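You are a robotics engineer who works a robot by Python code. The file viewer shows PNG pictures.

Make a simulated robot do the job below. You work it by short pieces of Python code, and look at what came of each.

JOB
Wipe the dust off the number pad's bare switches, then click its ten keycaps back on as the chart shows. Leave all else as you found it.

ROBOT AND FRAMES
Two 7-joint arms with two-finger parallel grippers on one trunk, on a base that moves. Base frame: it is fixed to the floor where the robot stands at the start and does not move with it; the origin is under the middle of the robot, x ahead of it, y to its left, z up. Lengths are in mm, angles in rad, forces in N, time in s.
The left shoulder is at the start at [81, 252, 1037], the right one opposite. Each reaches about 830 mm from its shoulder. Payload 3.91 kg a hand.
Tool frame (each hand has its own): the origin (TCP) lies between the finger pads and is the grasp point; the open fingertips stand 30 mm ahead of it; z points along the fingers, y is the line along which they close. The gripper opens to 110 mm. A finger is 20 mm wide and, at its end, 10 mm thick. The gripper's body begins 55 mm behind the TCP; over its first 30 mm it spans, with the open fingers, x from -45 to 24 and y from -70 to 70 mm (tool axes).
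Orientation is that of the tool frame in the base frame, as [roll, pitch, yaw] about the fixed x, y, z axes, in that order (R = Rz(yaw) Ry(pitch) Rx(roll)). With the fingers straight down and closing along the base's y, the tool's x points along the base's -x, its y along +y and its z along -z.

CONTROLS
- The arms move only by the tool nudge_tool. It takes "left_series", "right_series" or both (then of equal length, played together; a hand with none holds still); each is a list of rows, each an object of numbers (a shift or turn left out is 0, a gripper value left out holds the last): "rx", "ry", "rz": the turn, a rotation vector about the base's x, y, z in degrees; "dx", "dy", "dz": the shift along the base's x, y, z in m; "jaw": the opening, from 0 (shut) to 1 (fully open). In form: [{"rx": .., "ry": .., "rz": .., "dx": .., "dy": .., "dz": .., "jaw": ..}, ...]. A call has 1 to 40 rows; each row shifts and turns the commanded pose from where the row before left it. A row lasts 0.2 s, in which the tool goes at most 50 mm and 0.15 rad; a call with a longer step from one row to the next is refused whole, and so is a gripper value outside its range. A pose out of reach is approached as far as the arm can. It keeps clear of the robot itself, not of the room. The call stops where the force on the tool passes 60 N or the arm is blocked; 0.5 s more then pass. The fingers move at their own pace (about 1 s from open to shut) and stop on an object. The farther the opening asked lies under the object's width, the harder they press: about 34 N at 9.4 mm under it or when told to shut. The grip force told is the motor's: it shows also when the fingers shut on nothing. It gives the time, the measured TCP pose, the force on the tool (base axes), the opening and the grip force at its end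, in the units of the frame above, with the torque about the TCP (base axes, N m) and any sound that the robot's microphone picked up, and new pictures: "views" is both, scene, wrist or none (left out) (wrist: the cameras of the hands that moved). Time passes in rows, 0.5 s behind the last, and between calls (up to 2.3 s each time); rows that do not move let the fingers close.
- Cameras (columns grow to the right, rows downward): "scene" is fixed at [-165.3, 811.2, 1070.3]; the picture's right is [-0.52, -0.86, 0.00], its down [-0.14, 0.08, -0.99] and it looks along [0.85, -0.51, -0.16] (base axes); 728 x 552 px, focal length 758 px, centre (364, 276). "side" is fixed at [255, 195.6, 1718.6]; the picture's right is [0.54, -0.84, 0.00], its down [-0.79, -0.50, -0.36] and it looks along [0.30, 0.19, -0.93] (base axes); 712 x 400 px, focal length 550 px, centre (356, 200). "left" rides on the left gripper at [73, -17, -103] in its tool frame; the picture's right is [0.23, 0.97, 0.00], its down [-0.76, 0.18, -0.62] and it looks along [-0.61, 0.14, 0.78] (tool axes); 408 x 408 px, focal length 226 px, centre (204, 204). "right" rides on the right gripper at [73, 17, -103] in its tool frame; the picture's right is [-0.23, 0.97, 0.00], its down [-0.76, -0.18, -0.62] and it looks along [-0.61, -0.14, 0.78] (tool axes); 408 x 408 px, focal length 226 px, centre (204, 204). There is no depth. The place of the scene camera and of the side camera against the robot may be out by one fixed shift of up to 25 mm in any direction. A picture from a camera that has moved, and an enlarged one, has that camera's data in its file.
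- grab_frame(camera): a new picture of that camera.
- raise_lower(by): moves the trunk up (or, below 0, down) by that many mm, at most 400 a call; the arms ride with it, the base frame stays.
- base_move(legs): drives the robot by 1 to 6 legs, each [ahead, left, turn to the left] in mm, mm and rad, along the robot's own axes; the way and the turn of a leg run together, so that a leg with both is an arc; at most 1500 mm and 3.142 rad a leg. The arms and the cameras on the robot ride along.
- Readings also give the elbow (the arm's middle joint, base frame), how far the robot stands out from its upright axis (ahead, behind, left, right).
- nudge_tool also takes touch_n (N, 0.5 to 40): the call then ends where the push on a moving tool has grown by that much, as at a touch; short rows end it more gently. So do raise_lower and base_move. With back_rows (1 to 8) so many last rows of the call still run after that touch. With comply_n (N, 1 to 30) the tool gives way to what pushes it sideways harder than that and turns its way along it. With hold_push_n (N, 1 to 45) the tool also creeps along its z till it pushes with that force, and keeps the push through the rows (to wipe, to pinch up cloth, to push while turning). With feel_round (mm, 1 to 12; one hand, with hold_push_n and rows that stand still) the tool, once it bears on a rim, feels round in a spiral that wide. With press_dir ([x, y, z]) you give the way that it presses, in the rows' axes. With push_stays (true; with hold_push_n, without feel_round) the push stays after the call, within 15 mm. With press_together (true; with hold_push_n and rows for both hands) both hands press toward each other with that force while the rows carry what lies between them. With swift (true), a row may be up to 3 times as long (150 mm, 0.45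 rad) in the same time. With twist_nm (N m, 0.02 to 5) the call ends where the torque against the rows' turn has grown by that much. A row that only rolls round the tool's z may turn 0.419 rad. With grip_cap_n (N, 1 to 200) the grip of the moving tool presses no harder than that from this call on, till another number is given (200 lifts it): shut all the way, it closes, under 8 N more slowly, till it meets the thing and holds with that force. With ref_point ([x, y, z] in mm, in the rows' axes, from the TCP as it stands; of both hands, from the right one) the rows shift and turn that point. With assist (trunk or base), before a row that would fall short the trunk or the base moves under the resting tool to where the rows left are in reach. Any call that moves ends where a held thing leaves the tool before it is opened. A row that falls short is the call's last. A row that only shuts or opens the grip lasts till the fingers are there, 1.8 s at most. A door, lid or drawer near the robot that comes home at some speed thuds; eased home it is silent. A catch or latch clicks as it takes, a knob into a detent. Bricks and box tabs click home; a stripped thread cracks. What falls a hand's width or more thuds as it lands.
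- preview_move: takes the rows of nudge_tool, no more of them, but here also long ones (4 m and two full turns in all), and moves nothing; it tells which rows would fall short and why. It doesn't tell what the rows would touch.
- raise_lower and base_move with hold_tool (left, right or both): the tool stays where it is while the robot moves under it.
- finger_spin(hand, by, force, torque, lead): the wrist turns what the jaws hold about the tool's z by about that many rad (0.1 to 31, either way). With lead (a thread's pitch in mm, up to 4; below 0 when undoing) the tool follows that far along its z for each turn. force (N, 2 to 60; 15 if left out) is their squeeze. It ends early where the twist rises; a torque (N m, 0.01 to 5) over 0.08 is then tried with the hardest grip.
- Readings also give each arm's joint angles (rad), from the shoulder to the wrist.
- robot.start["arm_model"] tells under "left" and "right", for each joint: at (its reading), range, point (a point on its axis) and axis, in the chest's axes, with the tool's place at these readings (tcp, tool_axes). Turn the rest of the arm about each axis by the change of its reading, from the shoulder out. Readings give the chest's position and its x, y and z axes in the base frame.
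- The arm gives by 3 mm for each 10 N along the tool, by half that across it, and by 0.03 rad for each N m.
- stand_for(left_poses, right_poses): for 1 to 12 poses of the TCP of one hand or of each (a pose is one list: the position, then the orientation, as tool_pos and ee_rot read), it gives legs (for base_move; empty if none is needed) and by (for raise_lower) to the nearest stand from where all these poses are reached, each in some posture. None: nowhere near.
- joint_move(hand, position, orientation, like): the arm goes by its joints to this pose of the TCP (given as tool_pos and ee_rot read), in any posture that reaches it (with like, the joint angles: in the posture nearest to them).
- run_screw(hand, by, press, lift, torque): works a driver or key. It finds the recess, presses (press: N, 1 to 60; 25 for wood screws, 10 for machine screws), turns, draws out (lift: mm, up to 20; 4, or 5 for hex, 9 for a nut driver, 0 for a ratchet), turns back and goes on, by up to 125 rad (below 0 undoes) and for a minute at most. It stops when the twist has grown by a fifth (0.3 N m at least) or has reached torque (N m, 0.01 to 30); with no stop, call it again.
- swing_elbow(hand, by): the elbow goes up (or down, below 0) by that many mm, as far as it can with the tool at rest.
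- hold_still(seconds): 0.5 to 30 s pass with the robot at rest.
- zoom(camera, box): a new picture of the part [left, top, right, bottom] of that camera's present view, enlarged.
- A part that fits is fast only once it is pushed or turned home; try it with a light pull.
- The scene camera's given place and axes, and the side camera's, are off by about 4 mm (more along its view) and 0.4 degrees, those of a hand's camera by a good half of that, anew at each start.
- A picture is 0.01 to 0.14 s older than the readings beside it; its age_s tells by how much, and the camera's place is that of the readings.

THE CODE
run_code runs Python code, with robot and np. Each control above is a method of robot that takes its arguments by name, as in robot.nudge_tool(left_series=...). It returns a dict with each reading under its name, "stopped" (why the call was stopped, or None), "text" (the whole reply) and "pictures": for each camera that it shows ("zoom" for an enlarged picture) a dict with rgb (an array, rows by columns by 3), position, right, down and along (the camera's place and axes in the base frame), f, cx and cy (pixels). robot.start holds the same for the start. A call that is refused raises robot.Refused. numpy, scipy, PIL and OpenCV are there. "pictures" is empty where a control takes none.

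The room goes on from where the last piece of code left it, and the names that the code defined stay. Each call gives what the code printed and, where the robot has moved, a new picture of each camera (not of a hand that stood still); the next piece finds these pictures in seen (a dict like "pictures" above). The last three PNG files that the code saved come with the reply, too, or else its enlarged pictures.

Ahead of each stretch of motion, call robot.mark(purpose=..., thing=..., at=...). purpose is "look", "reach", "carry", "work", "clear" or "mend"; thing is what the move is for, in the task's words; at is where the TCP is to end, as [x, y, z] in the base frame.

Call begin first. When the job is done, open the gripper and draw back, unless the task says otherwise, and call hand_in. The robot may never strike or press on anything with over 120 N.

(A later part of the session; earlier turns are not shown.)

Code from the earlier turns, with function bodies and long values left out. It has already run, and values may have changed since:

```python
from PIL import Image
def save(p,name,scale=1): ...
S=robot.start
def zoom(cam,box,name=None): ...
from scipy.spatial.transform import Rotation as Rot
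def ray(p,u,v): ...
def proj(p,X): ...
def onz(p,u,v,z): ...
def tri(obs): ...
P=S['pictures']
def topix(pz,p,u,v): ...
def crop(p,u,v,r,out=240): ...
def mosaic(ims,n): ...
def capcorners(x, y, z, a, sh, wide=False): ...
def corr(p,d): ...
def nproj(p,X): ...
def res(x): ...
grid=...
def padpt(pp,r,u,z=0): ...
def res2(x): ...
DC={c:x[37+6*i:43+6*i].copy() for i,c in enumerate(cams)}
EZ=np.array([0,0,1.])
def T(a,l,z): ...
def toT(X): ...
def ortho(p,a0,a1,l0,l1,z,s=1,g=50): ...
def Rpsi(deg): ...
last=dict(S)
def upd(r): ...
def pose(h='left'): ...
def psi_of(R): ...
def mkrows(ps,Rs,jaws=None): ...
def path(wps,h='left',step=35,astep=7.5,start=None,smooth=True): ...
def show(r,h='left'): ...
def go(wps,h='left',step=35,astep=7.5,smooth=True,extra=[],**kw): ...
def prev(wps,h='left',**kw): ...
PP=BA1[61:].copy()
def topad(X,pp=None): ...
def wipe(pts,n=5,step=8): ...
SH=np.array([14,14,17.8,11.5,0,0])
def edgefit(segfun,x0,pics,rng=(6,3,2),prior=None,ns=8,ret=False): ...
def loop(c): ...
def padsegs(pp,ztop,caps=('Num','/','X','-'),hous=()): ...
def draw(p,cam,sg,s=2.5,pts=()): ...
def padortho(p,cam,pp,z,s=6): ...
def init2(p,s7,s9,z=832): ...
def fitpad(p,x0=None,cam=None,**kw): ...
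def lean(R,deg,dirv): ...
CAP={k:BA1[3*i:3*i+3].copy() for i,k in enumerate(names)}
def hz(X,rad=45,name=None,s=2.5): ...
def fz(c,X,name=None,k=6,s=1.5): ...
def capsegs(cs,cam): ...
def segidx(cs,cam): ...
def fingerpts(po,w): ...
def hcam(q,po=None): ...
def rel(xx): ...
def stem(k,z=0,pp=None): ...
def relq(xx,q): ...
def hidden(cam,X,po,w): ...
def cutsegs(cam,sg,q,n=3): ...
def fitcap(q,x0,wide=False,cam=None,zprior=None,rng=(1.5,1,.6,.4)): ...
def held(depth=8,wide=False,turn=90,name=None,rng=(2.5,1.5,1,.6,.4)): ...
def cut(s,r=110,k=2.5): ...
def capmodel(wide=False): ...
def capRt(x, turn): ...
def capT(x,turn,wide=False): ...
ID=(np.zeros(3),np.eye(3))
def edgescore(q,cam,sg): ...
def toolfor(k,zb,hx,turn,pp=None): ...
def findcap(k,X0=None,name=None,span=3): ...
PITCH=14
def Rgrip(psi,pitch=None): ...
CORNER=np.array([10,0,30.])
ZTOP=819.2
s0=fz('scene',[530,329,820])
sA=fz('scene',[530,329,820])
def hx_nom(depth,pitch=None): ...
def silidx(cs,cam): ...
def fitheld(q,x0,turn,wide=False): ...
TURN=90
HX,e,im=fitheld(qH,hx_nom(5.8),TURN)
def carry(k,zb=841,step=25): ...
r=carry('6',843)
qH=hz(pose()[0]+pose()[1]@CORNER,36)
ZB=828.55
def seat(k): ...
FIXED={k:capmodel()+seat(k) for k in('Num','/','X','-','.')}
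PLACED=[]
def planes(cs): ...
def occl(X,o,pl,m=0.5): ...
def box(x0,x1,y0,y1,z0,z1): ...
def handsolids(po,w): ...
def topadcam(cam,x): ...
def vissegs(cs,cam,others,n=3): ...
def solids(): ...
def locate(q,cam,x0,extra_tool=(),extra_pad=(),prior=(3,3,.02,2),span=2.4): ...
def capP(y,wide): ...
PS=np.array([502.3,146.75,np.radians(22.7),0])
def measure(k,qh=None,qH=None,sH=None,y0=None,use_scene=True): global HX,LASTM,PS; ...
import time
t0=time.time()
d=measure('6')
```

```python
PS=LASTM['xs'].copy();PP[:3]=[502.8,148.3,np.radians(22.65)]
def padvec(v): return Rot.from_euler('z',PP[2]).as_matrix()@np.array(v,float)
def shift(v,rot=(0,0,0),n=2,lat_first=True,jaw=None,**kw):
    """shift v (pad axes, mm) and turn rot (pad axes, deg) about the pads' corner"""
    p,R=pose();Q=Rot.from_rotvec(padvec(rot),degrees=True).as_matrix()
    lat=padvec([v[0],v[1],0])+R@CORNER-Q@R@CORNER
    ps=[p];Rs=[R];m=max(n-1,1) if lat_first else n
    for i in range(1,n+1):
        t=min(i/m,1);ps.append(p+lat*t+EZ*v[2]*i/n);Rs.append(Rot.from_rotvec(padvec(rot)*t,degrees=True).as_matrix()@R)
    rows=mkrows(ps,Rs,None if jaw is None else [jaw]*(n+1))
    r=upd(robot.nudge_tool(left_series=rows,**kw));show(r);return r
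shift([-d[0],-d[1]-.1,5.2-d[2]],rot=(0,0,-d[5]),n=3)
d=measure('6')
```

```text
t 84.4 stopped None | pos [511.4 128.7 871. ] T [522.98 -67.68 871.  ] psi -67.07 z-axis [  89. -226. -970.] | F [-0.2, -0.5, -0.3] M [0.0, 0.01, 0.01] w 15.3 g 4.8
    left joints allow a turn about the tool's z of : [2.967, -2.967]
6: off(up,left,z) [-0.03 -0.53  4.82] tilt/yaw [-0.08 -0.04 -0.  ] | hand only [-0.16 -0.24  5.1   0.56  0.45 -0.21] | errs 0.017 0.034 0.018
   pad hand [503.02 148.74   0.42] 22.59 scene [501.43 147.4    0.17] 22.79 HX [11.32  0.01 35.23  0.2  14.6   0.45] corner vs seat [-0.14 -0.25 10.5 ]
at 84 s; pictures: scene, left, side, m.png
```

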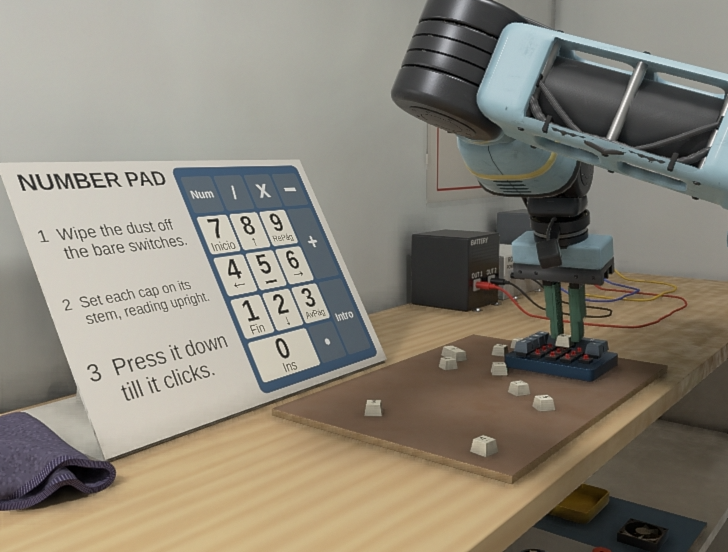

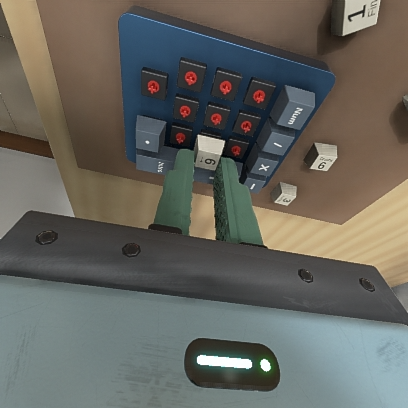

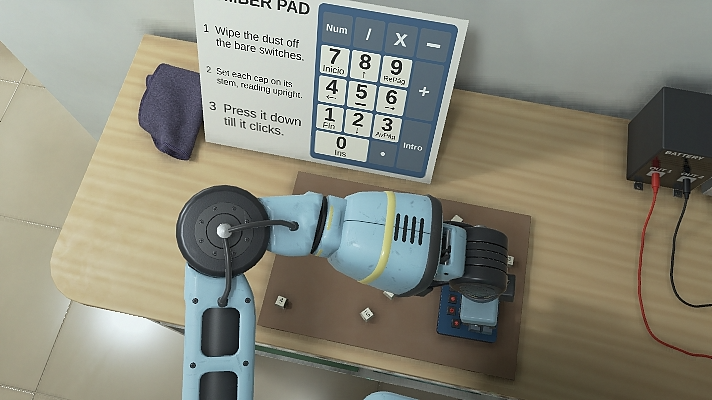

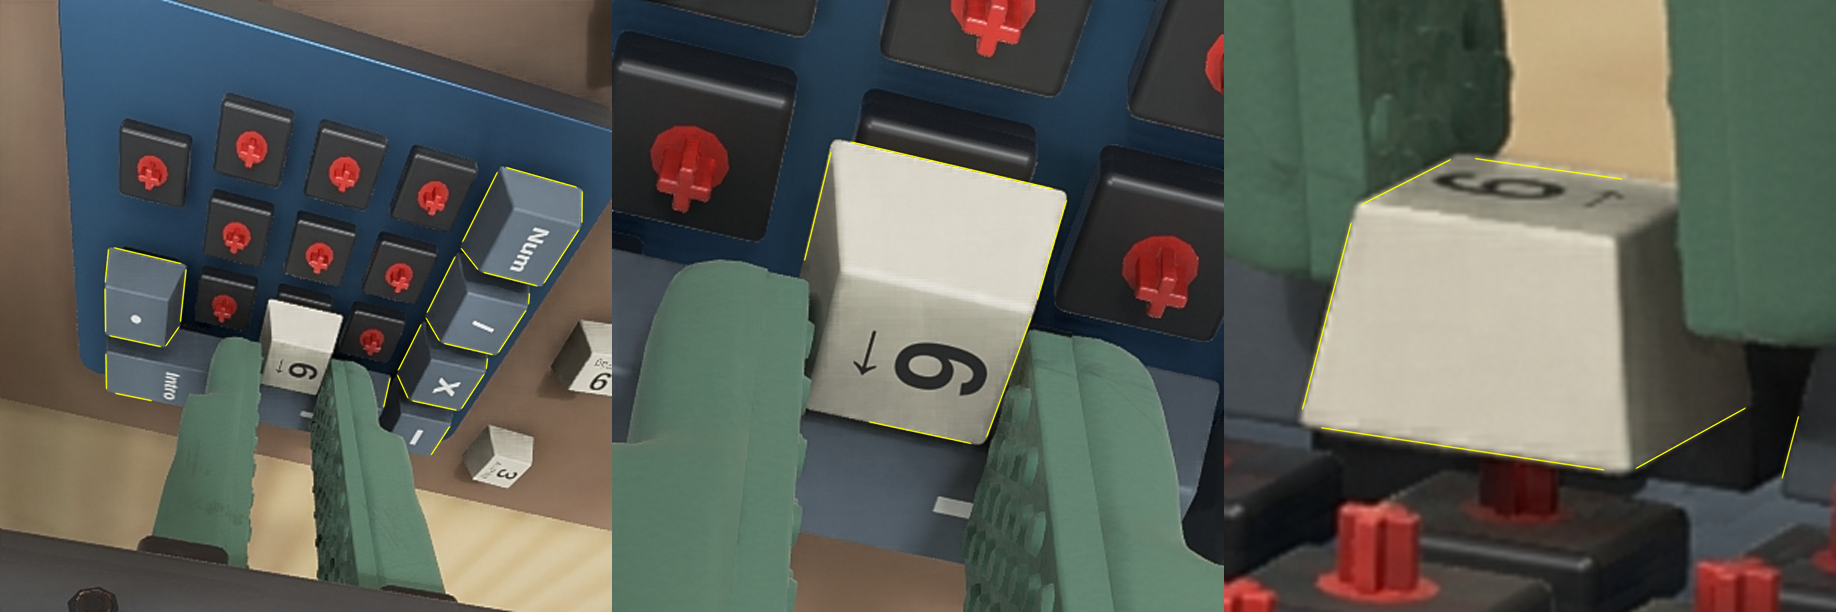

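```python
shift([0,.45,-1.8],n=2,touch_n=3)
d=measure('6')
```

```text
t 85.2 stopped None | pos [512.7 129.8 868.4] T [524.6  -67.14 868.4 ] psi -67.07 z-axis [  89. -226. -970.] | F [-0.7, 0.4, 0.8] M [-0.01, 0.02, 0.0] w 15.3 g 4.7
    left joints allow a turn about the tool's z of : [2.967, -2.967]
6: off(up,left,z) [-0.1   0.43  3.56] tilt/yaw [-0.63  0.24 -0.4 ] | hand only [-0.16  0.73  3.73  0.86  0.47 -0.16] | errs 0.021 0.035 0.026
   pad hand [504.66 148.97  -0.79] 22.63 scene [501.38 147.47   0.09] 22.78 HX [11.35  0.01 35.2   0.2  14.9   0.36] corner vs seat [-0.13  0.68  9.11]
at 85 s; pictures: scene, side, m.png
```

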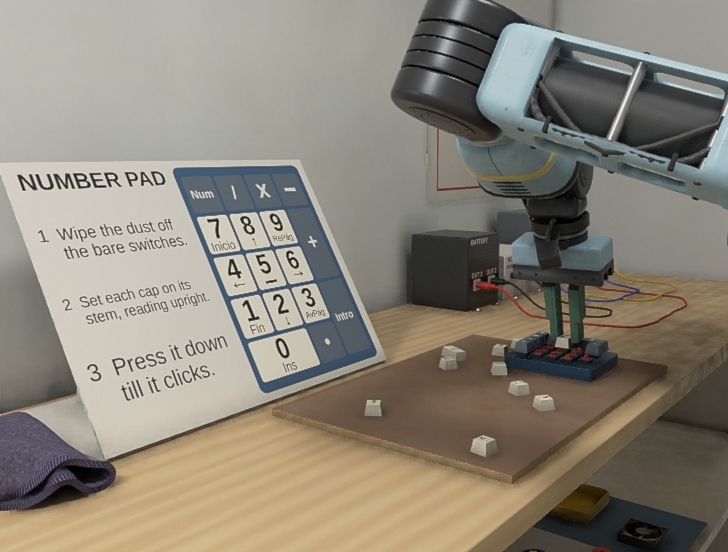

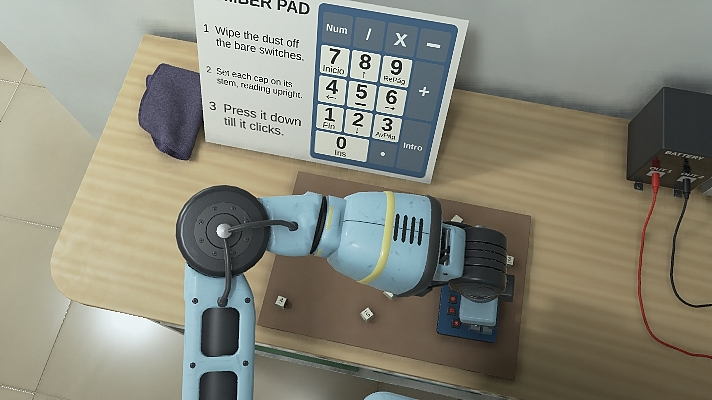

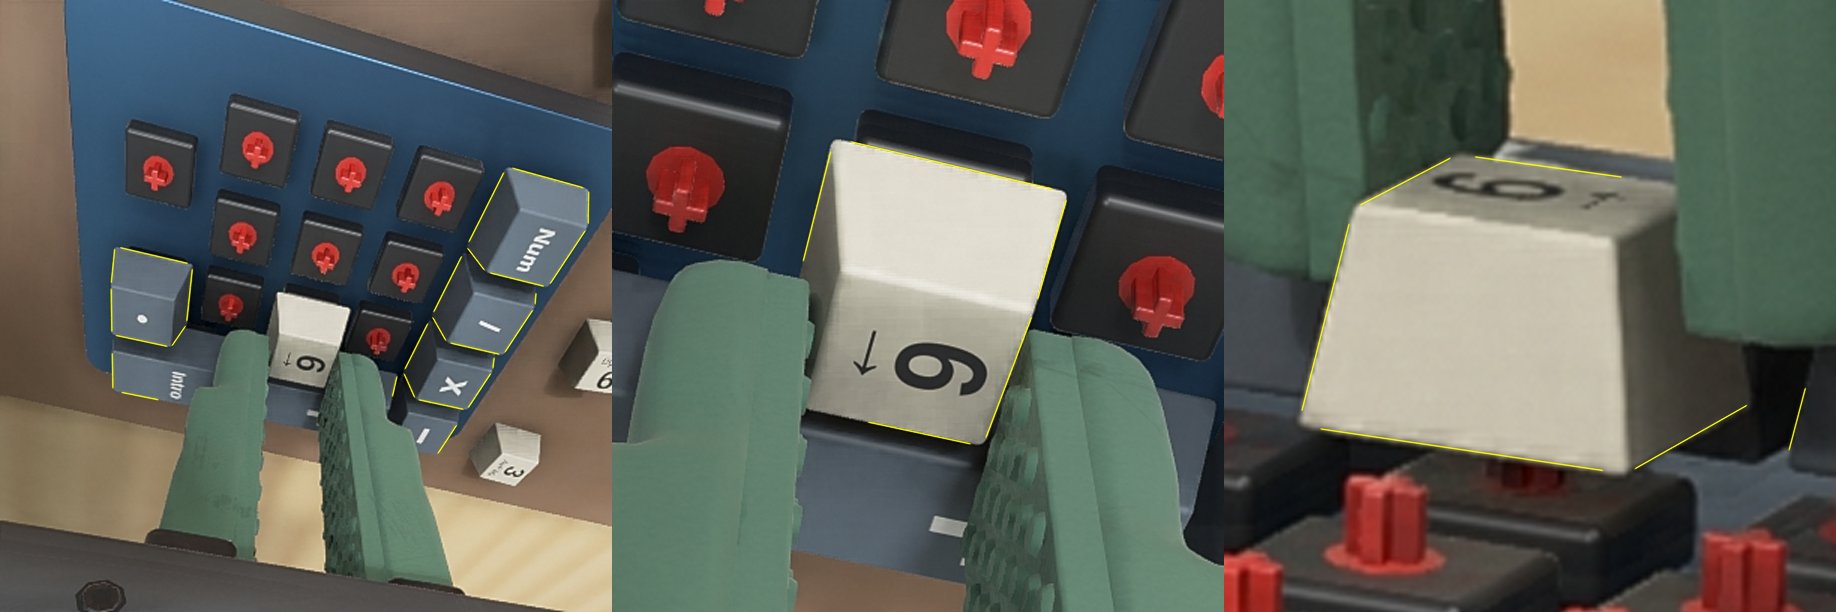

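```python
v=padvec([0,-.25,-.5])/1000
r=upd(robot.nudge_tool(left_series=[dict(dx=v[0],dy=v[1],dz=v[2]),{},{'jaw':19/110}]));show(r)
def loose(k,zs=(3,2,1,0),use_scene=True):
    """measure a released cap: coarse search over height first"""
    wide=k=='0'
    qh=hz(padpt(PP,9,0,835),115);sH=fz('scene',padpt(PP,5,0,838));qH=hz(stem(k,835),52 if wide else 36)
    y=np.r_[seat(k),0,0,0]
    xh,_,_,_=locate(qh,hcam(qh),np.r_[PP[:3],0],extra_pad=[capP(y+[0,0,1.5,0,0,0],wide)])
    V=[(topadcam(hcam(qH),xh),qH),(topadcam(corr(sH,DC['scene']),PS),sH)]
    oth=handsolids(V[0][0]['pose'],qH['w'])+[v for j,v in solids().items() if j!=k];best=(-1,None)
    for z in np.arange(-.3,4.3,.3):
        F=[vissegs(capP(y+[0,0,z,0,0,0],wide),c,oth) for c,q in V]
        for a in np.arange(-.9,1,.3):
            for b in np.arange(-.9,1,.3):
                cs=capP(y+[a,b,z,0,0,0],wide);sc=np.mean([edgescore(q,c,f(cs)) for (c,q),f in zip(V,F) if len(f(cs))])
                if sc>best[0]: best=(sc,np.array([a,b,z,0,0,0]))
    return measure(k,qh,qH,sH,best[1],use_scene)
d=loose('6')
```

```text
t 86.2 stopped None | pos [512.7 129.8 868.3] T [524.6  -67.14 868.3 ] psi -67.18 z-axis [  93. -221. -971.] | F [1.0, 0.7, 2.0] M [-0.05, 0.02, 0.02] w 19.2 g 0.0
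    left_mean force : [-0.02, 0.25, 1.87]
    right_mean force : [0.23, 0.18, 0.12]
    left joints allow a turn about the tool's z of : [2.967, -2.967]
6: off(up,left,z) [ 0.16 -0.19  1.34] tilt/yaw [-0.36 -0.11 -2.97] | hand only [ 0.6 -0.6  0.9  0.   0.   0. ] | errs 0.020 0.036 0.022
   pad hand [504.59 148.93  -0.82] 22.63 scene [501.25 147.61   0.13] 22.82 HX [11.35  0.01 35.2   0.2  14.9   0.36] corner vs seat [0.14 0.79 9.04]
at 86 s; pictures: scene, left, side, m.png
```

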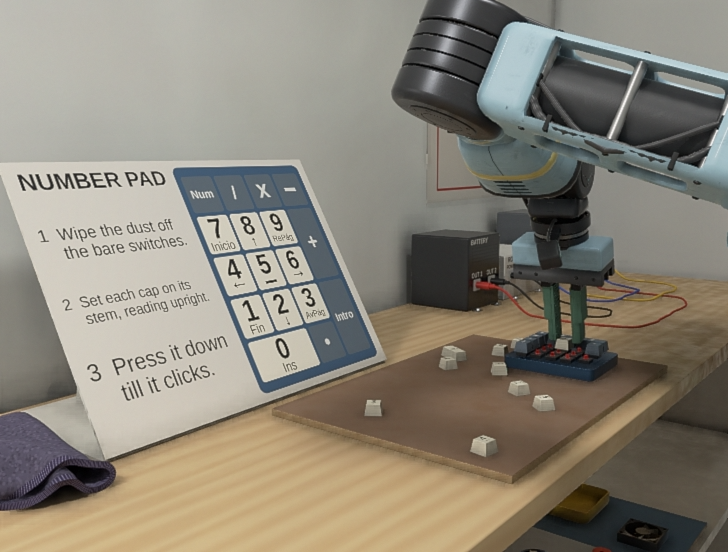

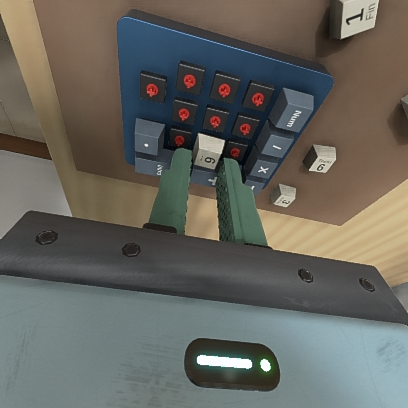

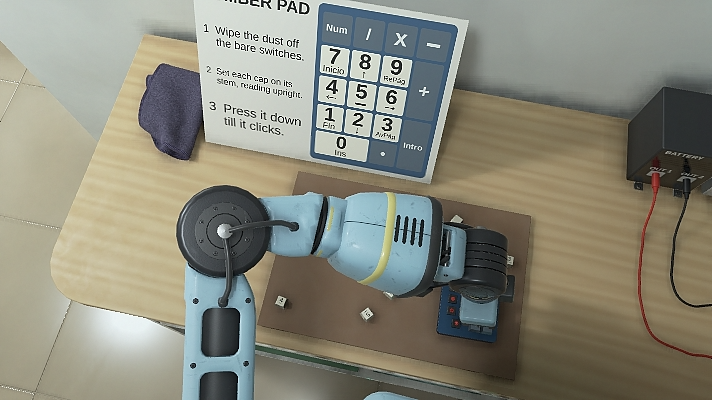

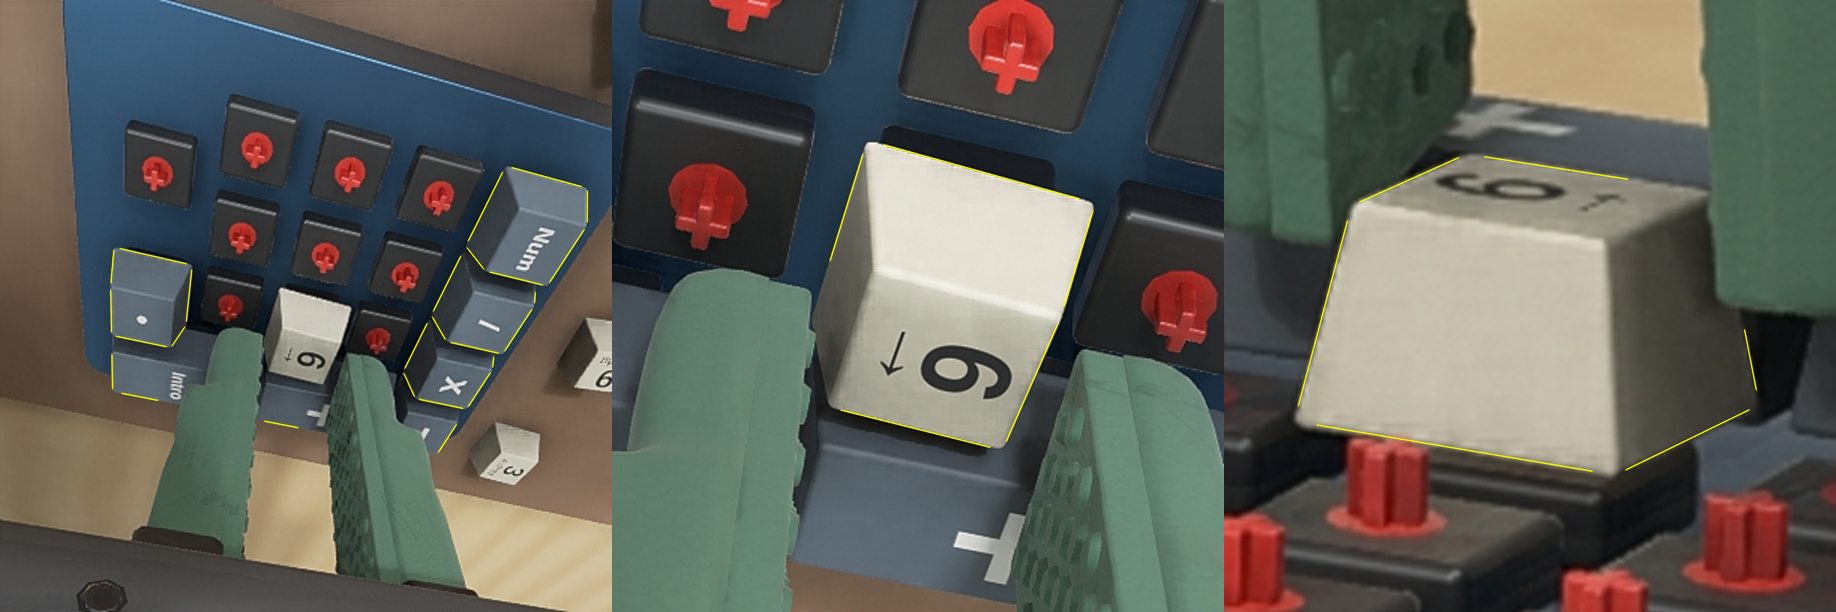

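```python
def row(v,jaw=None):
    v=padvec(v)/1000;d=dict(dx=float(v[0]),dy=float(v[1]),dz=float(v[2]))
    if jaw is not None:d['jaw']=jaw/110
    return d
robot.mark(purpose='work',thing='keycap 6',at=(pose()[0]+[0,0,2.5]).tolist())
r=upd(robot.nudge_tool(left_series=[row([0,-.6,7]),row([0,0,0.5]),{'jaw':1/110},row([0,0,-3]),row([0,0,-2]),row([0,0,-2]),row([0,0,-2]),row([0,0,-2])],touch_n=18));show(r)
print(r['text'][:600])
d=loose('6')
```

```text
t 88.6 stopped None | pos [512.  128.7 872.8] T [523.54 -67.9  872.8 ] psi -67.36 z-axis [  95. -218. -971.] | F [-1.9, 2.5, 15.4] M [0.08, 0.03, 0.01] w 0.1 g 24.3
    left joints allow a turn about the tool's z of : [2.967, -2.967]
    heard : snap
clock: 88.6
left_tool_pos: [512.0, 128.7, 872.8]
left_ee_rot: [3.138, 0.24, 1.966]
left_ft_force: [-1.9, 2.5, 15.4]
left_wrist_torque: [0.08, 0.03, 0.01]
left_gripper_width: 0.1
left_gripper_force: 24.3
left_joint angles: [-0.552, 2.512, 1.089, 1.901, 1.841, -1.023, -0.03]
left_elbow: [343.9, 426.2, 1143.2]
right_tool_pos: [329.0, -229.1, 1051.9]
right_ee_rot: [-3.141, 0.002, 3.141]
right_ft_force: [0.2, 0.0, 0.5]
right_wrist_torque: [-0.01, -0.01, -0.01]
right_gripper_width: 110.2
right_gripper_force: 0.0
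right_joint angles: [2.508, 0.962, -1.178, 2.281, -0.944, 1.918, -1.667]
right_elbow: [2
6: off(up,left,z) [ 0.03 -0.   -0.01] tilt/yaw [ 1.13  0.17 -3.08] | hand only [0.3 0.  0.3 0.  0.  0. ] | errs 0.024 0.034 0.017
   pad hand [503.98 149.39   0.69] 22.49 scene [501.34 147.51   0.18] 22.76 HX [11.35  0.01 35.2   0.2  14.9   0.36] corner vs seat [-0.4  -0.55 12.04]
at 89 s; pictures: scene, left, side, m.png
```

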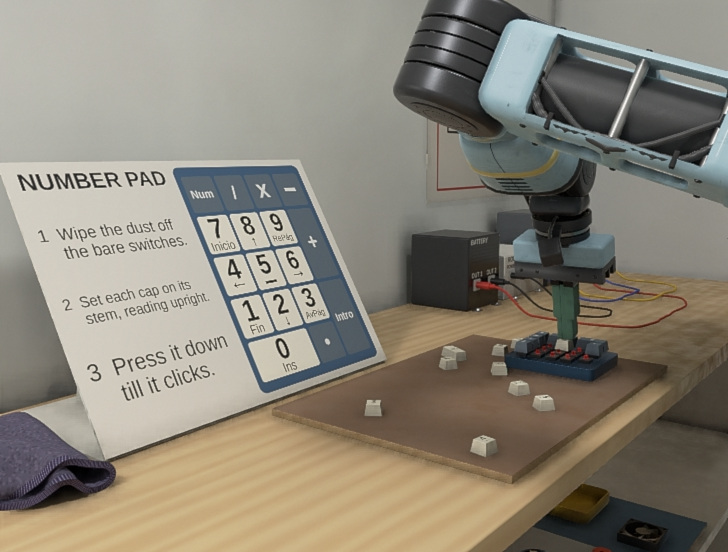

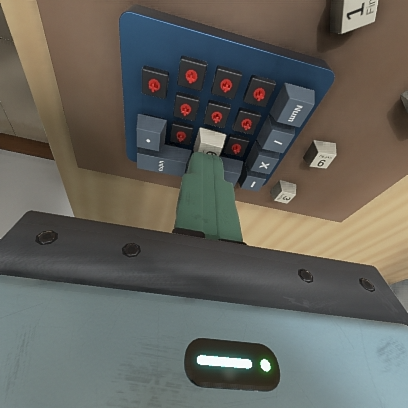

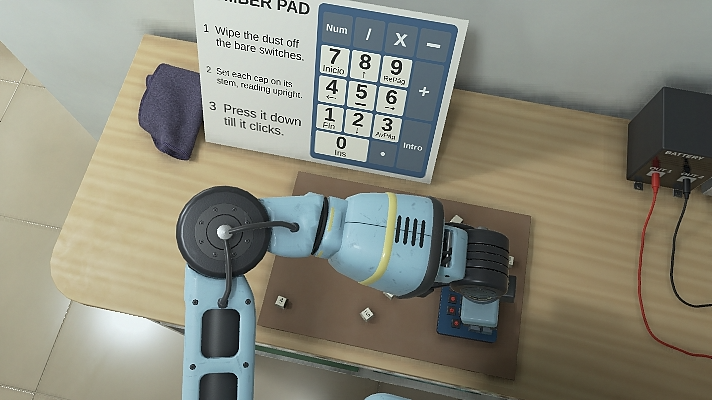

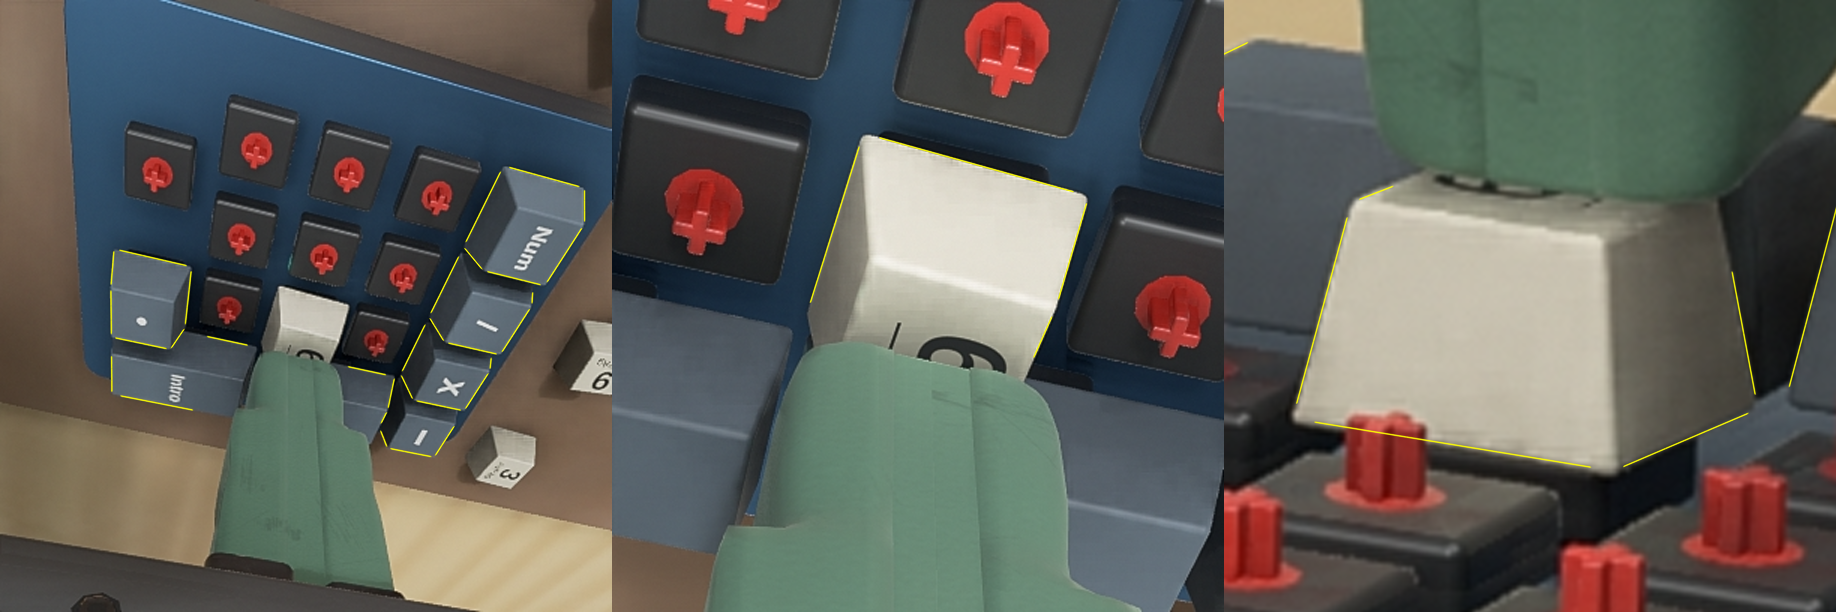

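```python
PLACED.append('6')
CMD=[pose()[0]+[0.3,-0.4,-6.8],Rgrip(-67.2)]
def send(rows,free=True,**kw):
    r=upd(robot.nudge_tool(left_series=rows,**kw))
    for w in rows:
        CMD[0]=CMD[0]+1000*np.array([w.get('dx',0),w.get('dy',0),w.get('dz',0)])
        CMD[1]=Rot.from_rotvec([w.get('rx',0),w.get('ry',0),w.get('rz',0)],degrees=True).as_matrix()@CMD[1]
    p,R=pose();e=p-CMD[0];er=Rot.from_matrix(R@CMD[1].T).as_rotvec()
    g=1 if r['stopped'] else (.25 if free else 0)
    CMD[0]=CMD[0]+g*e;CMD[1]=Rot.from_rotvec(g*er).as_matrix()@CMD[1]
    print('t',r['clock'],'stop',r['stopped'],'| read-cmd',e,np.degrees(er),'F',r['left_ft_force'],'w',r['left_gripper_width'],'g',r['left_gripper_force'],'heard',r.get('heard'))
    return r
def cpath(wps,**kw): return path(wps,start=(CMD[0].copy(),CMD[1].copy()),**kw)
DEPTH=3.0
def approach(k,turn,h=11):
    global TURN,XX
    TURN=turn;c=CAP[k];R=Rgrip(np.degrees(c[2])-turn)
    g=np.array([c[0]+.7,c[1]+.9,ZTOP-DEPTH])-R@CORNER
    robot.mark(purpose='reach',thing='keycap '+k,at=g.tolist())
    p=CMD[0];d=g-p;d[2]=0;d/=np.linalg.norm(d)
    W=[(np.r_[p[:2],889],None,None),(np.r_[(p+d*12)[:2],893],None,23),(np.r_[(g-d*4)[:2],884],R,None),(g+[0,0,h],None,None)]
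    r=send(cpath(W,step=26))
    if r['stopped'] is None: XX,q=findcap(k,[c[0]+.7,c[1]+.9,c[2]],'a.png')
    return r
def descend(k):
    global XX,DEP
    p,R=pose();v=XX[:3]+[0,0,11.5-DEPTH]-(p+R@CORNER)
    da=(np.degrees(XX[3])-TURN-psi_of(R)+180)%360-180
    assert np.linalg.norm(v[:2])<4 and abs(da)<4,(v,da)
    Q=Rot.from_euler('z',da,degrees=True).as_matrix();v=v+R@CORNER-Q@R@CORNER
    c=CMD[0];r=send(mkrows([c,c+v*[.7,.7,.35],c+v*[1,1,.75],c+v],[CMD[1],Q@CMD[1],Q@CMD[1],Q@CMD[1]]))
    XX,q=findcap(k,XX[[0,1,3]],'a.png');p,R=pose();e=p+R@CORNER-(XX[:3]+[0,0,11.5]);DEP=-e[2]
    print('corner off (along finger width, closing)',Rpsi(psi_of(R)).T[:2]@e,'depth %.2f'%DEP)
r=approach('9',0)
if r['stopped'] is None: descend('9')
```

```text
t 90.4 stop None | read-cmd [-0.41 -1.07 -1.23] [ 0.34  0.14 -0.08] F [-0.2, 0.0, -0.1] w 23.2 g 0.0 heard None
cap 9 [593.17 163.65 807.53] head -61.55 err 0.034
t 91.3 stop None | read-cmd [-0.52  0.28 -0.77] [ 0.25  0.11 -0.19] F [-0.4, 0.4, 1.0] w 23.2 g 0.0 heard None
cap 9 [593.04 164.77 807.34] head -61.41 err 0.026
corner off (along finger width, closing) [ 0.01 -0.09] depth 2.65
at 91 s; pictures: scene, left, side, a.png
```

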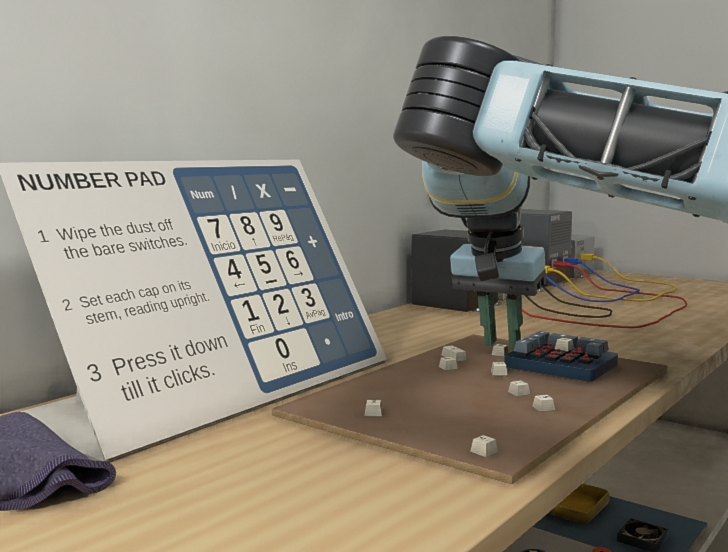

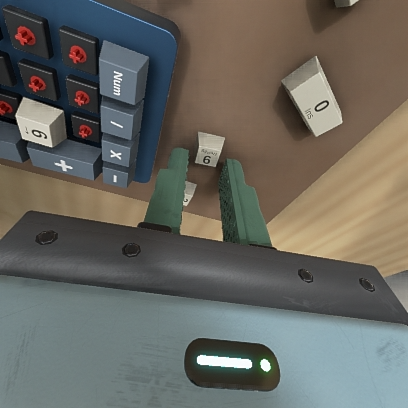

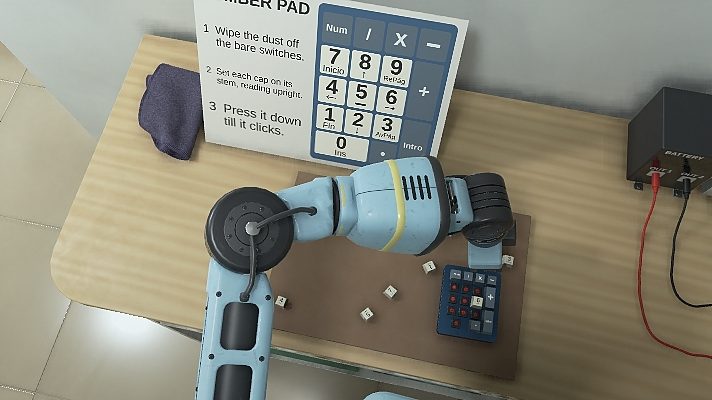

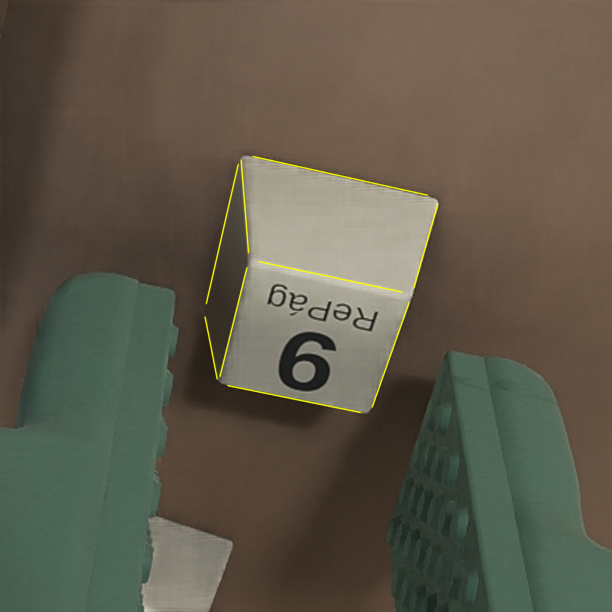

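```python
def carryrows(k,zb=843,step=25):
    tgt,Rt=toolfor(k,zb,HX,TURN)
    p=CMD[0];d=tgt-p;d[2]=0;L=np.linalg.norm(d);d/=L;zt=tgt[2]-zb+854
    return tgt,cpath([(p+[0,0,24],None,None),(np.r_[(p+d*min(30,L*.08))[:2],zt],None,None),(np.r_[(tgt-d*2)[:2],zt],Rt,None),(tgt,None,None)],step=step)
def grip_carry(k,zb=843):
    global HX
    r=send([{'jaw':(14.2-.33*(5.9-DEP))/110}])
    HX,e,im=fitheld(hz(pose()[0]+pose()[1]@CORNER,52 if k=='0' else 36),hx_nom(DEP),TURN,k=='0');print('HX',HX)
    if not(2.5<r['left_gripper_force']<9): Image.fromarray(im).save('a.png');return None
    tgt,rows=carryrows(k,zb);robot.mark(purpose='carry',thing='keycap '+k,at=(tgt-[0,0,zb-832]).tolist())
    r=send(rows)
    if r['stopped'] is None: return measure(k)
HX=hx_nom(DEP)
t9=robot.preview_move(left_series=carryrows('9',832)[1])['text'];print(t9)
print(robot.preview_move(left_series=carryrows('3',832)[1])['text'])
if 'every row' in t9: d=grip_carry('9')
```

```text
every row is in reach
left hand would fall short: row 15 (row 15: joint 2 at its end (1 is at the shoulder); short by 10.0 mm and 0.052 rad; another posture of the arm reaches the last pose; with assist the robot looks for a place from which the rows are in reach)
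t 91.8 stop None | read-cmd [-0.39  0.31 -0.67] [ 0.19  0.08 -0.14] F [-0.2, -0.9, 1.0] w 14.5 g 4.2 heard None
HX [11.78  0.05 38.85  0.17 14.41  0.26]
t 95.4 stop None | read-cmd [ 0.82  2.3  -1.26] [-0.21  0.06  0.24] F [-0.4, 0.9, -0.1] w 14.5 g 4.4 heard None
9: off(up,left,z) [ 0.81  1.94 13.23] tilt/yaw [ 0.03 -0.31  0.39] | hand only [ 0.61  1.85 13.28 -0.38  0.6   0.2 ] | errs 0.048 0.050 0.030
   pad hand [503.62 148.47  -0.1 ] 22.55 scene [501.34 147.52   0.2 ] 22.77 HX [11.92  0.04 38.83  0.39 14.87  0.37] corner vs seat [ 0.3   1.82 22.31]
at 95 s; pictures: scene, left, side, m.png
```

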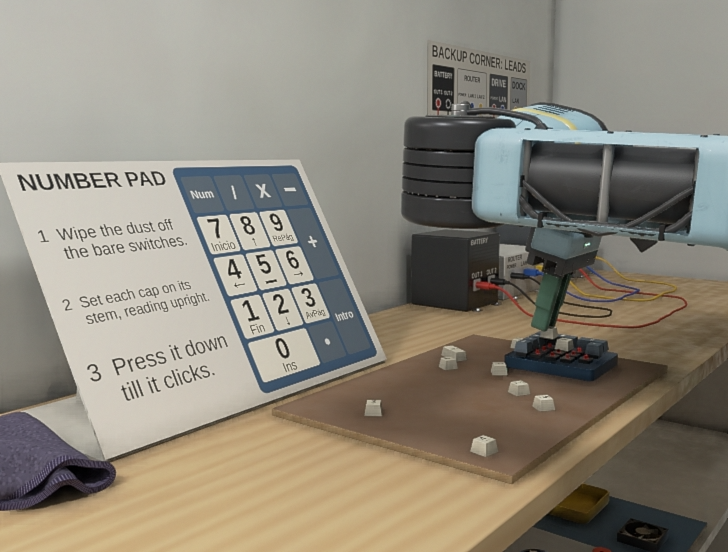

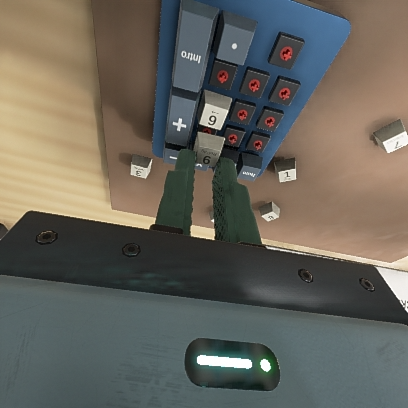

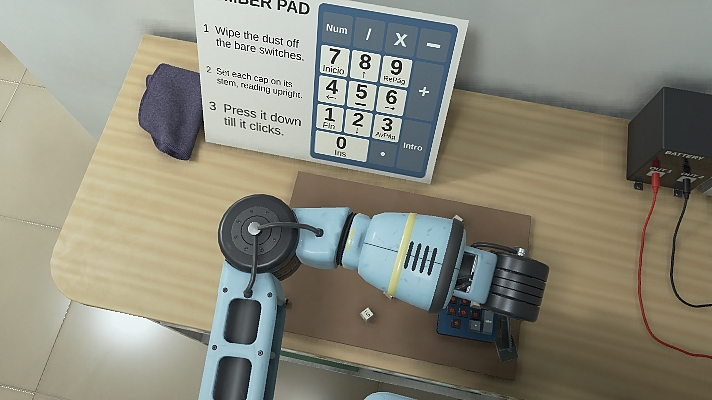

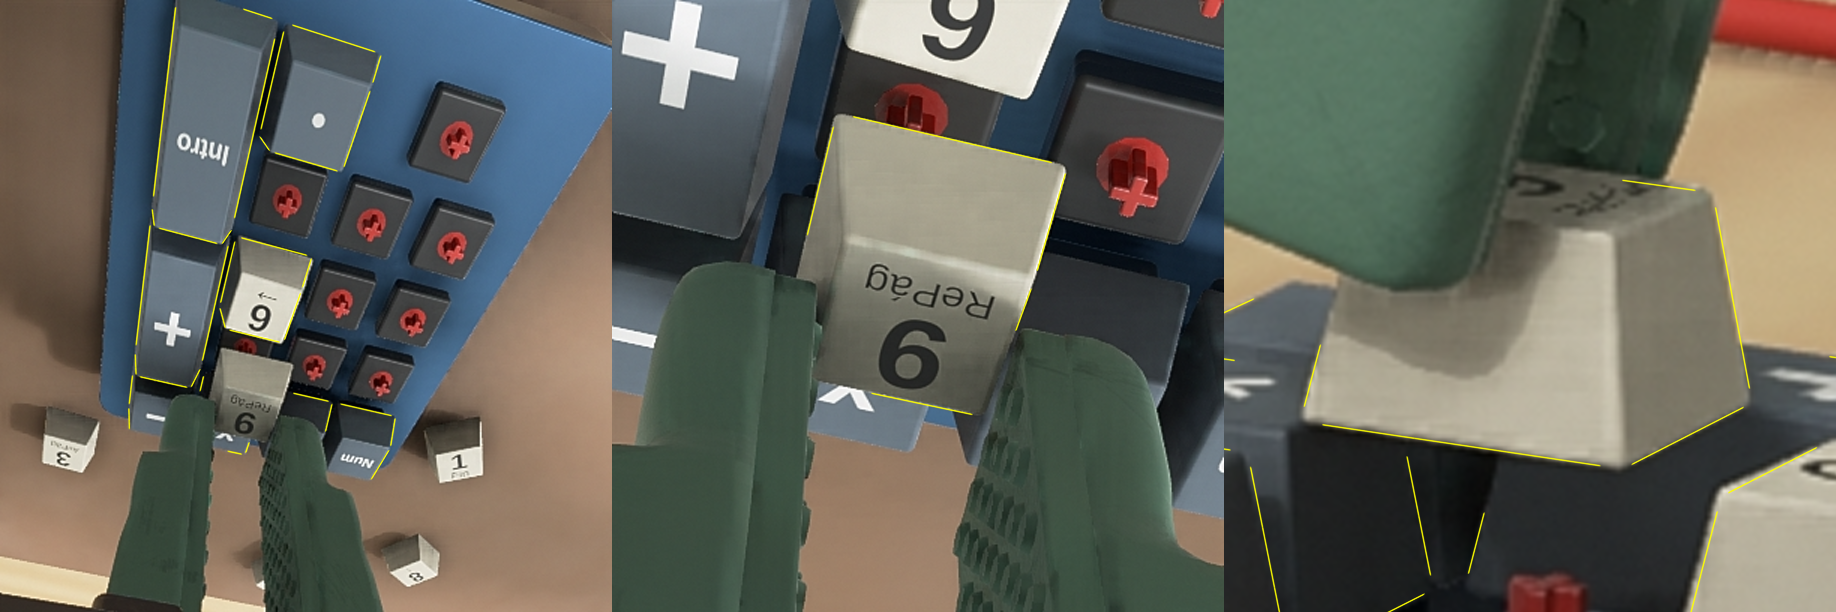

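```python
def shift(v,rot=(0,0,0),n=2,extra=[],**kw):
    p,R=CMD;Q=Rot.from_rotvec(padvec(rot),degrees=True).as_matrix()
    lat=padvec([v[0],v[1],0])+R@HX[:3]-Q@R@HX[:3]
    ps=[p];Rs=[R];m=max(n-1,1)
    for i in range(1,n+1):
        t=min(i/m,1);ps.append(p+lat*t+EZ*v[2]*i/n);Rs.append(Rot.from_rotvec(padvec(rot)*t,degrees=True).as_matrix()@R)
    return send(mkrows(ps,Rs)+extra,**kw)
def lower(k,d,to=5.0,n=3):
    r=shift([-d[0],-d[1],to-d[2]],rot=(0,0,-d[5]),n=n,touch_n=4);return measure(k)
print(last['left_joint angles'])
d=lower('9',d);print(last['left_joint angles'])
```

```text
[-0.916, 2.559, 1.58, 1.878, 1.389, -1.628, 1.691]
t 95.9 stop None | read-cmd [0.21 2.24 7.38] [-0.08  0.02  0.13] F [0.3, -0.3, -0.4] w 14.5 g 4.4 heard None
9: off(up,left,z) [-0.35  1.16 13.41] tilt/yaw [ 0.13 -0.15 -0.25] | hand only [-0.52  1.1  13.29 -0.27  1.83 -0.45] | errs 0.047 0.050 0.032
   pad hand [503.96 148.04  -0.17] 22.62 scene [501.34 147.52   0.21] 22.77 HX [11.98  0.04 38.98  0.37 16.16  0.52] corner vs seat [-0.83  1.05 22.48]
[-0.915, 2.56, 1.578, 1.88, 1.389, -1.625, 1.686]
at 96 s; pictures: scene, side, m.png
```

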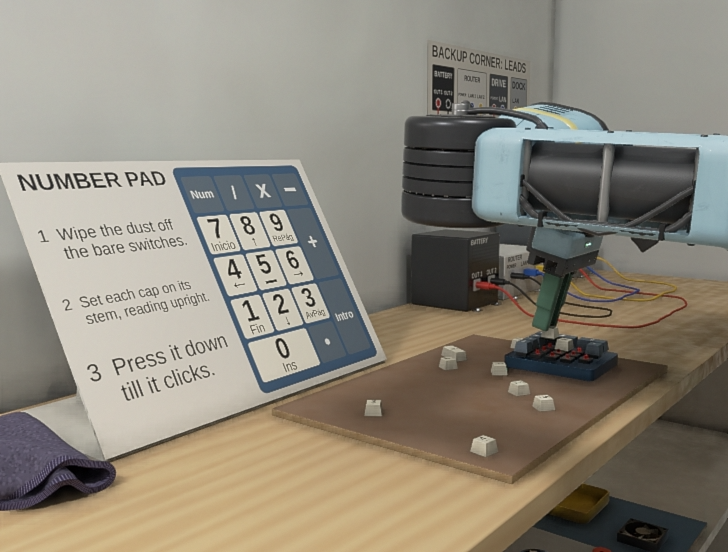

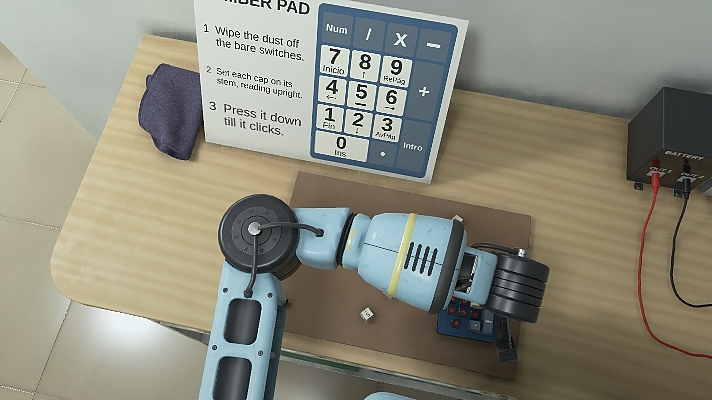

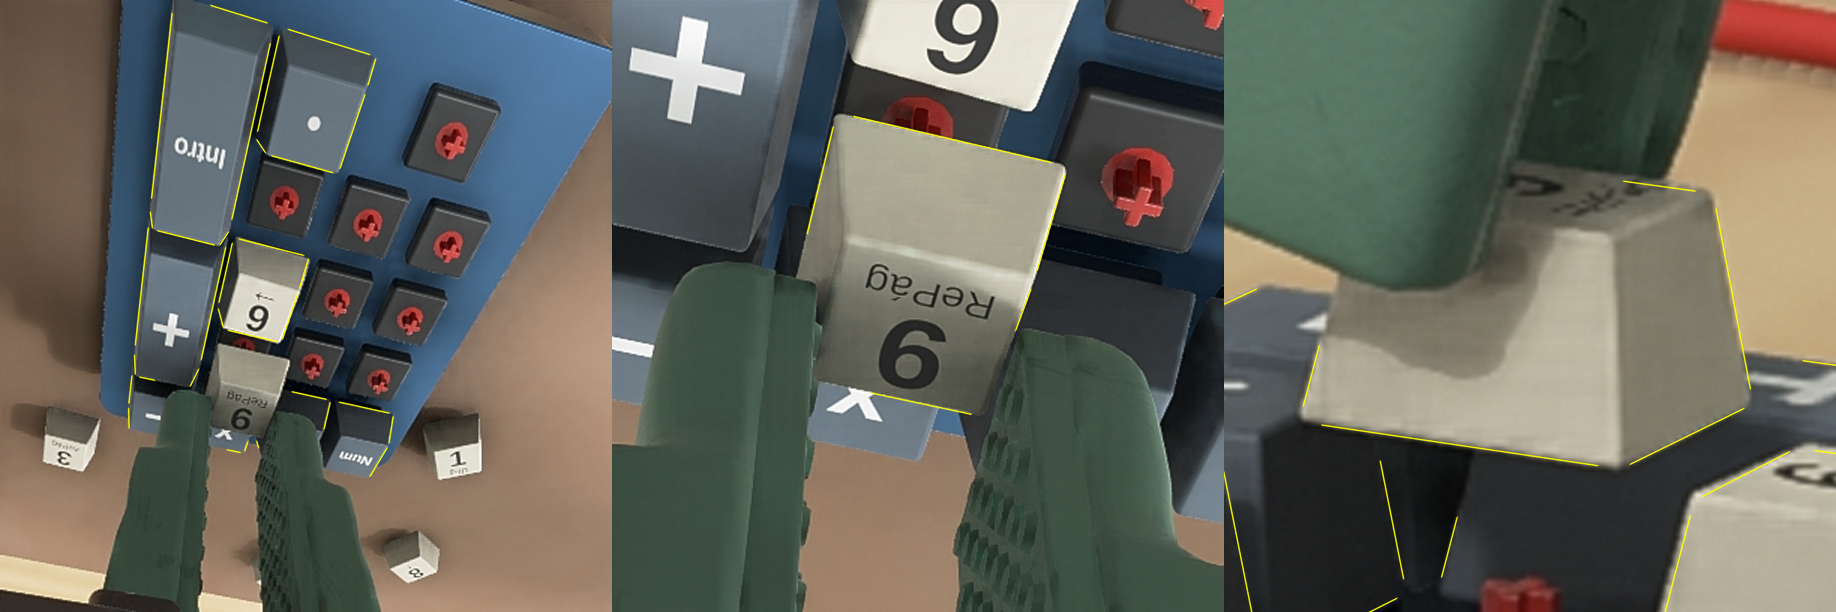

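```python
print(last['text'])
AM=S['arm_model']['left']
def fk(qj):
    R=np.eye(3);t=np.zeros(3);el=None
    for i in range(7):
        ax=np.array(AM['axis'][i]);pt=np.array(AM['point'][i]);Q=Rot.from_rotvec(ax/np.linalg.norm(ax)*(qj[i]-AM['at'][i])).as_matrix()
        if i==3: el=R@pt+t
        t=t+R@(pt-Q@pt);R=R@Q
    return R@np.array(AM['tcp'])+t,R@np.array(AM['tool_axes']).T,el
CP=np.array(last['chest position']);CR=np.array(last['chest axes']).T
p,R,el=fk(last['left_joint angles']);print(CP+CR@p,CR@R,pose())
```

```text
clock: 95.9
left_tool_pos: [529.8, 139.3, 882.4]
left_ee_rot: [3.141, 0.25, -2.745]
left_ft_force: [0.3, -0.3, -0.4]
left_wrist_torque: [0.03, -0.04, 0.04]
left_gripper_width: 14.5
left_gripper_force: 4.4
left_joint angles: [-0.915, 2.56, 1.578, 1.88, 1.389, -1.625, 1.686]
left_elbow: [376.0, 408.1, 1055.7]
left hand out of reach, approached as far as the arm can: row 1 (row 1: joint 2 at its end (1 is at the shoulder); short by 3.0 mm and 0.0 rad)
right_tool_pos: [329.5, -229.7, 1050.7]
right_ee_rot: [-3.141, 0.0, 3.14]
right_ft_force: [0.7, 0.1, -0.3]
right_wrist_torque: [0.03, -0.01, -0.02]
right_gripper_width: 110.2
right_gripper_force: 0.0
right_joint angles: [2.505, 0.963, -1.18, 2.285, -0.948, 1.915, -1.667]
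right_elbow: [277.5, -509.3, 1118.3]
left joints allow a turn about the tool's z of: [4.712, -1.222]
trunk travel left (down, up): [-297.0, 217.0]
robot x, y, heading: [-1.1, -0.1, 0.003]
stands out: [562.0, 316.0, 470.0, 581.0]
chest position: [64.3, -0.3, 1048.6]
chest axes: [[0.8321, 0.0, -0.5547], [0.0, 1.0, 0.0], [0.5547, 0.0, 0.8321]]
[529.53 139.62 883.39] [[-0.89 -0.39  0.23]
 [-0.37  0.92  0.09]
 [-0.25 -0.   -0.97]] (array([529.8, 139.3, 882.4]), array([[-0.89, -0.39,  0.23],
       [-0.37,  0.92,  0.1 ],
       [-0.25,  0.  , -0.97]]))
at 96 s; pictures: none, as the robot has not moved
```

```python
print('skirting',onz(P['right'],0,62,0),onz(P['right'],97,157,0))
CMD[0],CMD[1]=pose()
robot.mark(purpose='carry',thing='keycap 9',at=toolfor('9',832,HX,TURN)[0].tolist())
r=send([row([0,2.5,8])])
r=upd(robot.base_move(legs=[[0,-70,0]],hold_tool='left'));print(r['text'])
print(r['pictures']['scene']['position'],r['pictures']['scene']['along'])
CMD[0],CMD[1]=pose()
```

```text
skirting [ 216.83 -901.78    0.  ] [ 722.31 -725.34    0.  ]
t 96.5 stop None | read-cmd [-1.34  0.79  0.9 ] [ 0.   -0.   -0.11] F [0.2, 0.0, -0.1] w 14.5 g 4.9 heard None
clock: 98.5
left_tool_pos: [528.0, 138.8, 890.9]
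left_ee_rot: [3.141, 0.25, -2.747]
left_ft_force: [0.3, 0.2, 0.4]
left_wrist_torque: [0.02, -0.02, 0.0]
left_gripper_width: 14.5
left_gripper_force: 4.0
left_joint angles: [-0.853, 2.361, 1.539, 1.951, 1.426, -1.588, 1.56]
left_elbow: [339.5, 395.4, 1067.6]
right_tool_pos: [328.2, -300.9, 1050.8]
right_ee_rot: [-3.141, 0.0, 3.14]
right_ft_force: [-0.2, 1.0, 0.5]
right_wrist_torque: [0.01, 0.0, -0.01]
right_gripper_width: 110.2
right_gripper_force: 0.0
right_joint angles: [2.512, 0.962, -1.176, 2.279, -0.941, 1.92, -1.665]
right_elbow: [277.1, -580.4, 1119.0]
trunk travel left (down, up): [-296.0, 219.0]
robot x, y, heading: [0.5, -71.4, -0.0]
stands out: [561.0, 316.0, 529.0, 581.0]
chest position: [64.0, -71.2, 1043.6]
chest axes: [[0.8305, 0.0001, -0.557], [0.0, 1.0, 0.0003], [0.557, -0.0003, 0.8305]]
[-165.3  811.2 1070.3] [ 0.85 -0.51 -0.16]
at 99 s; pictures: scene, right, left, side
```

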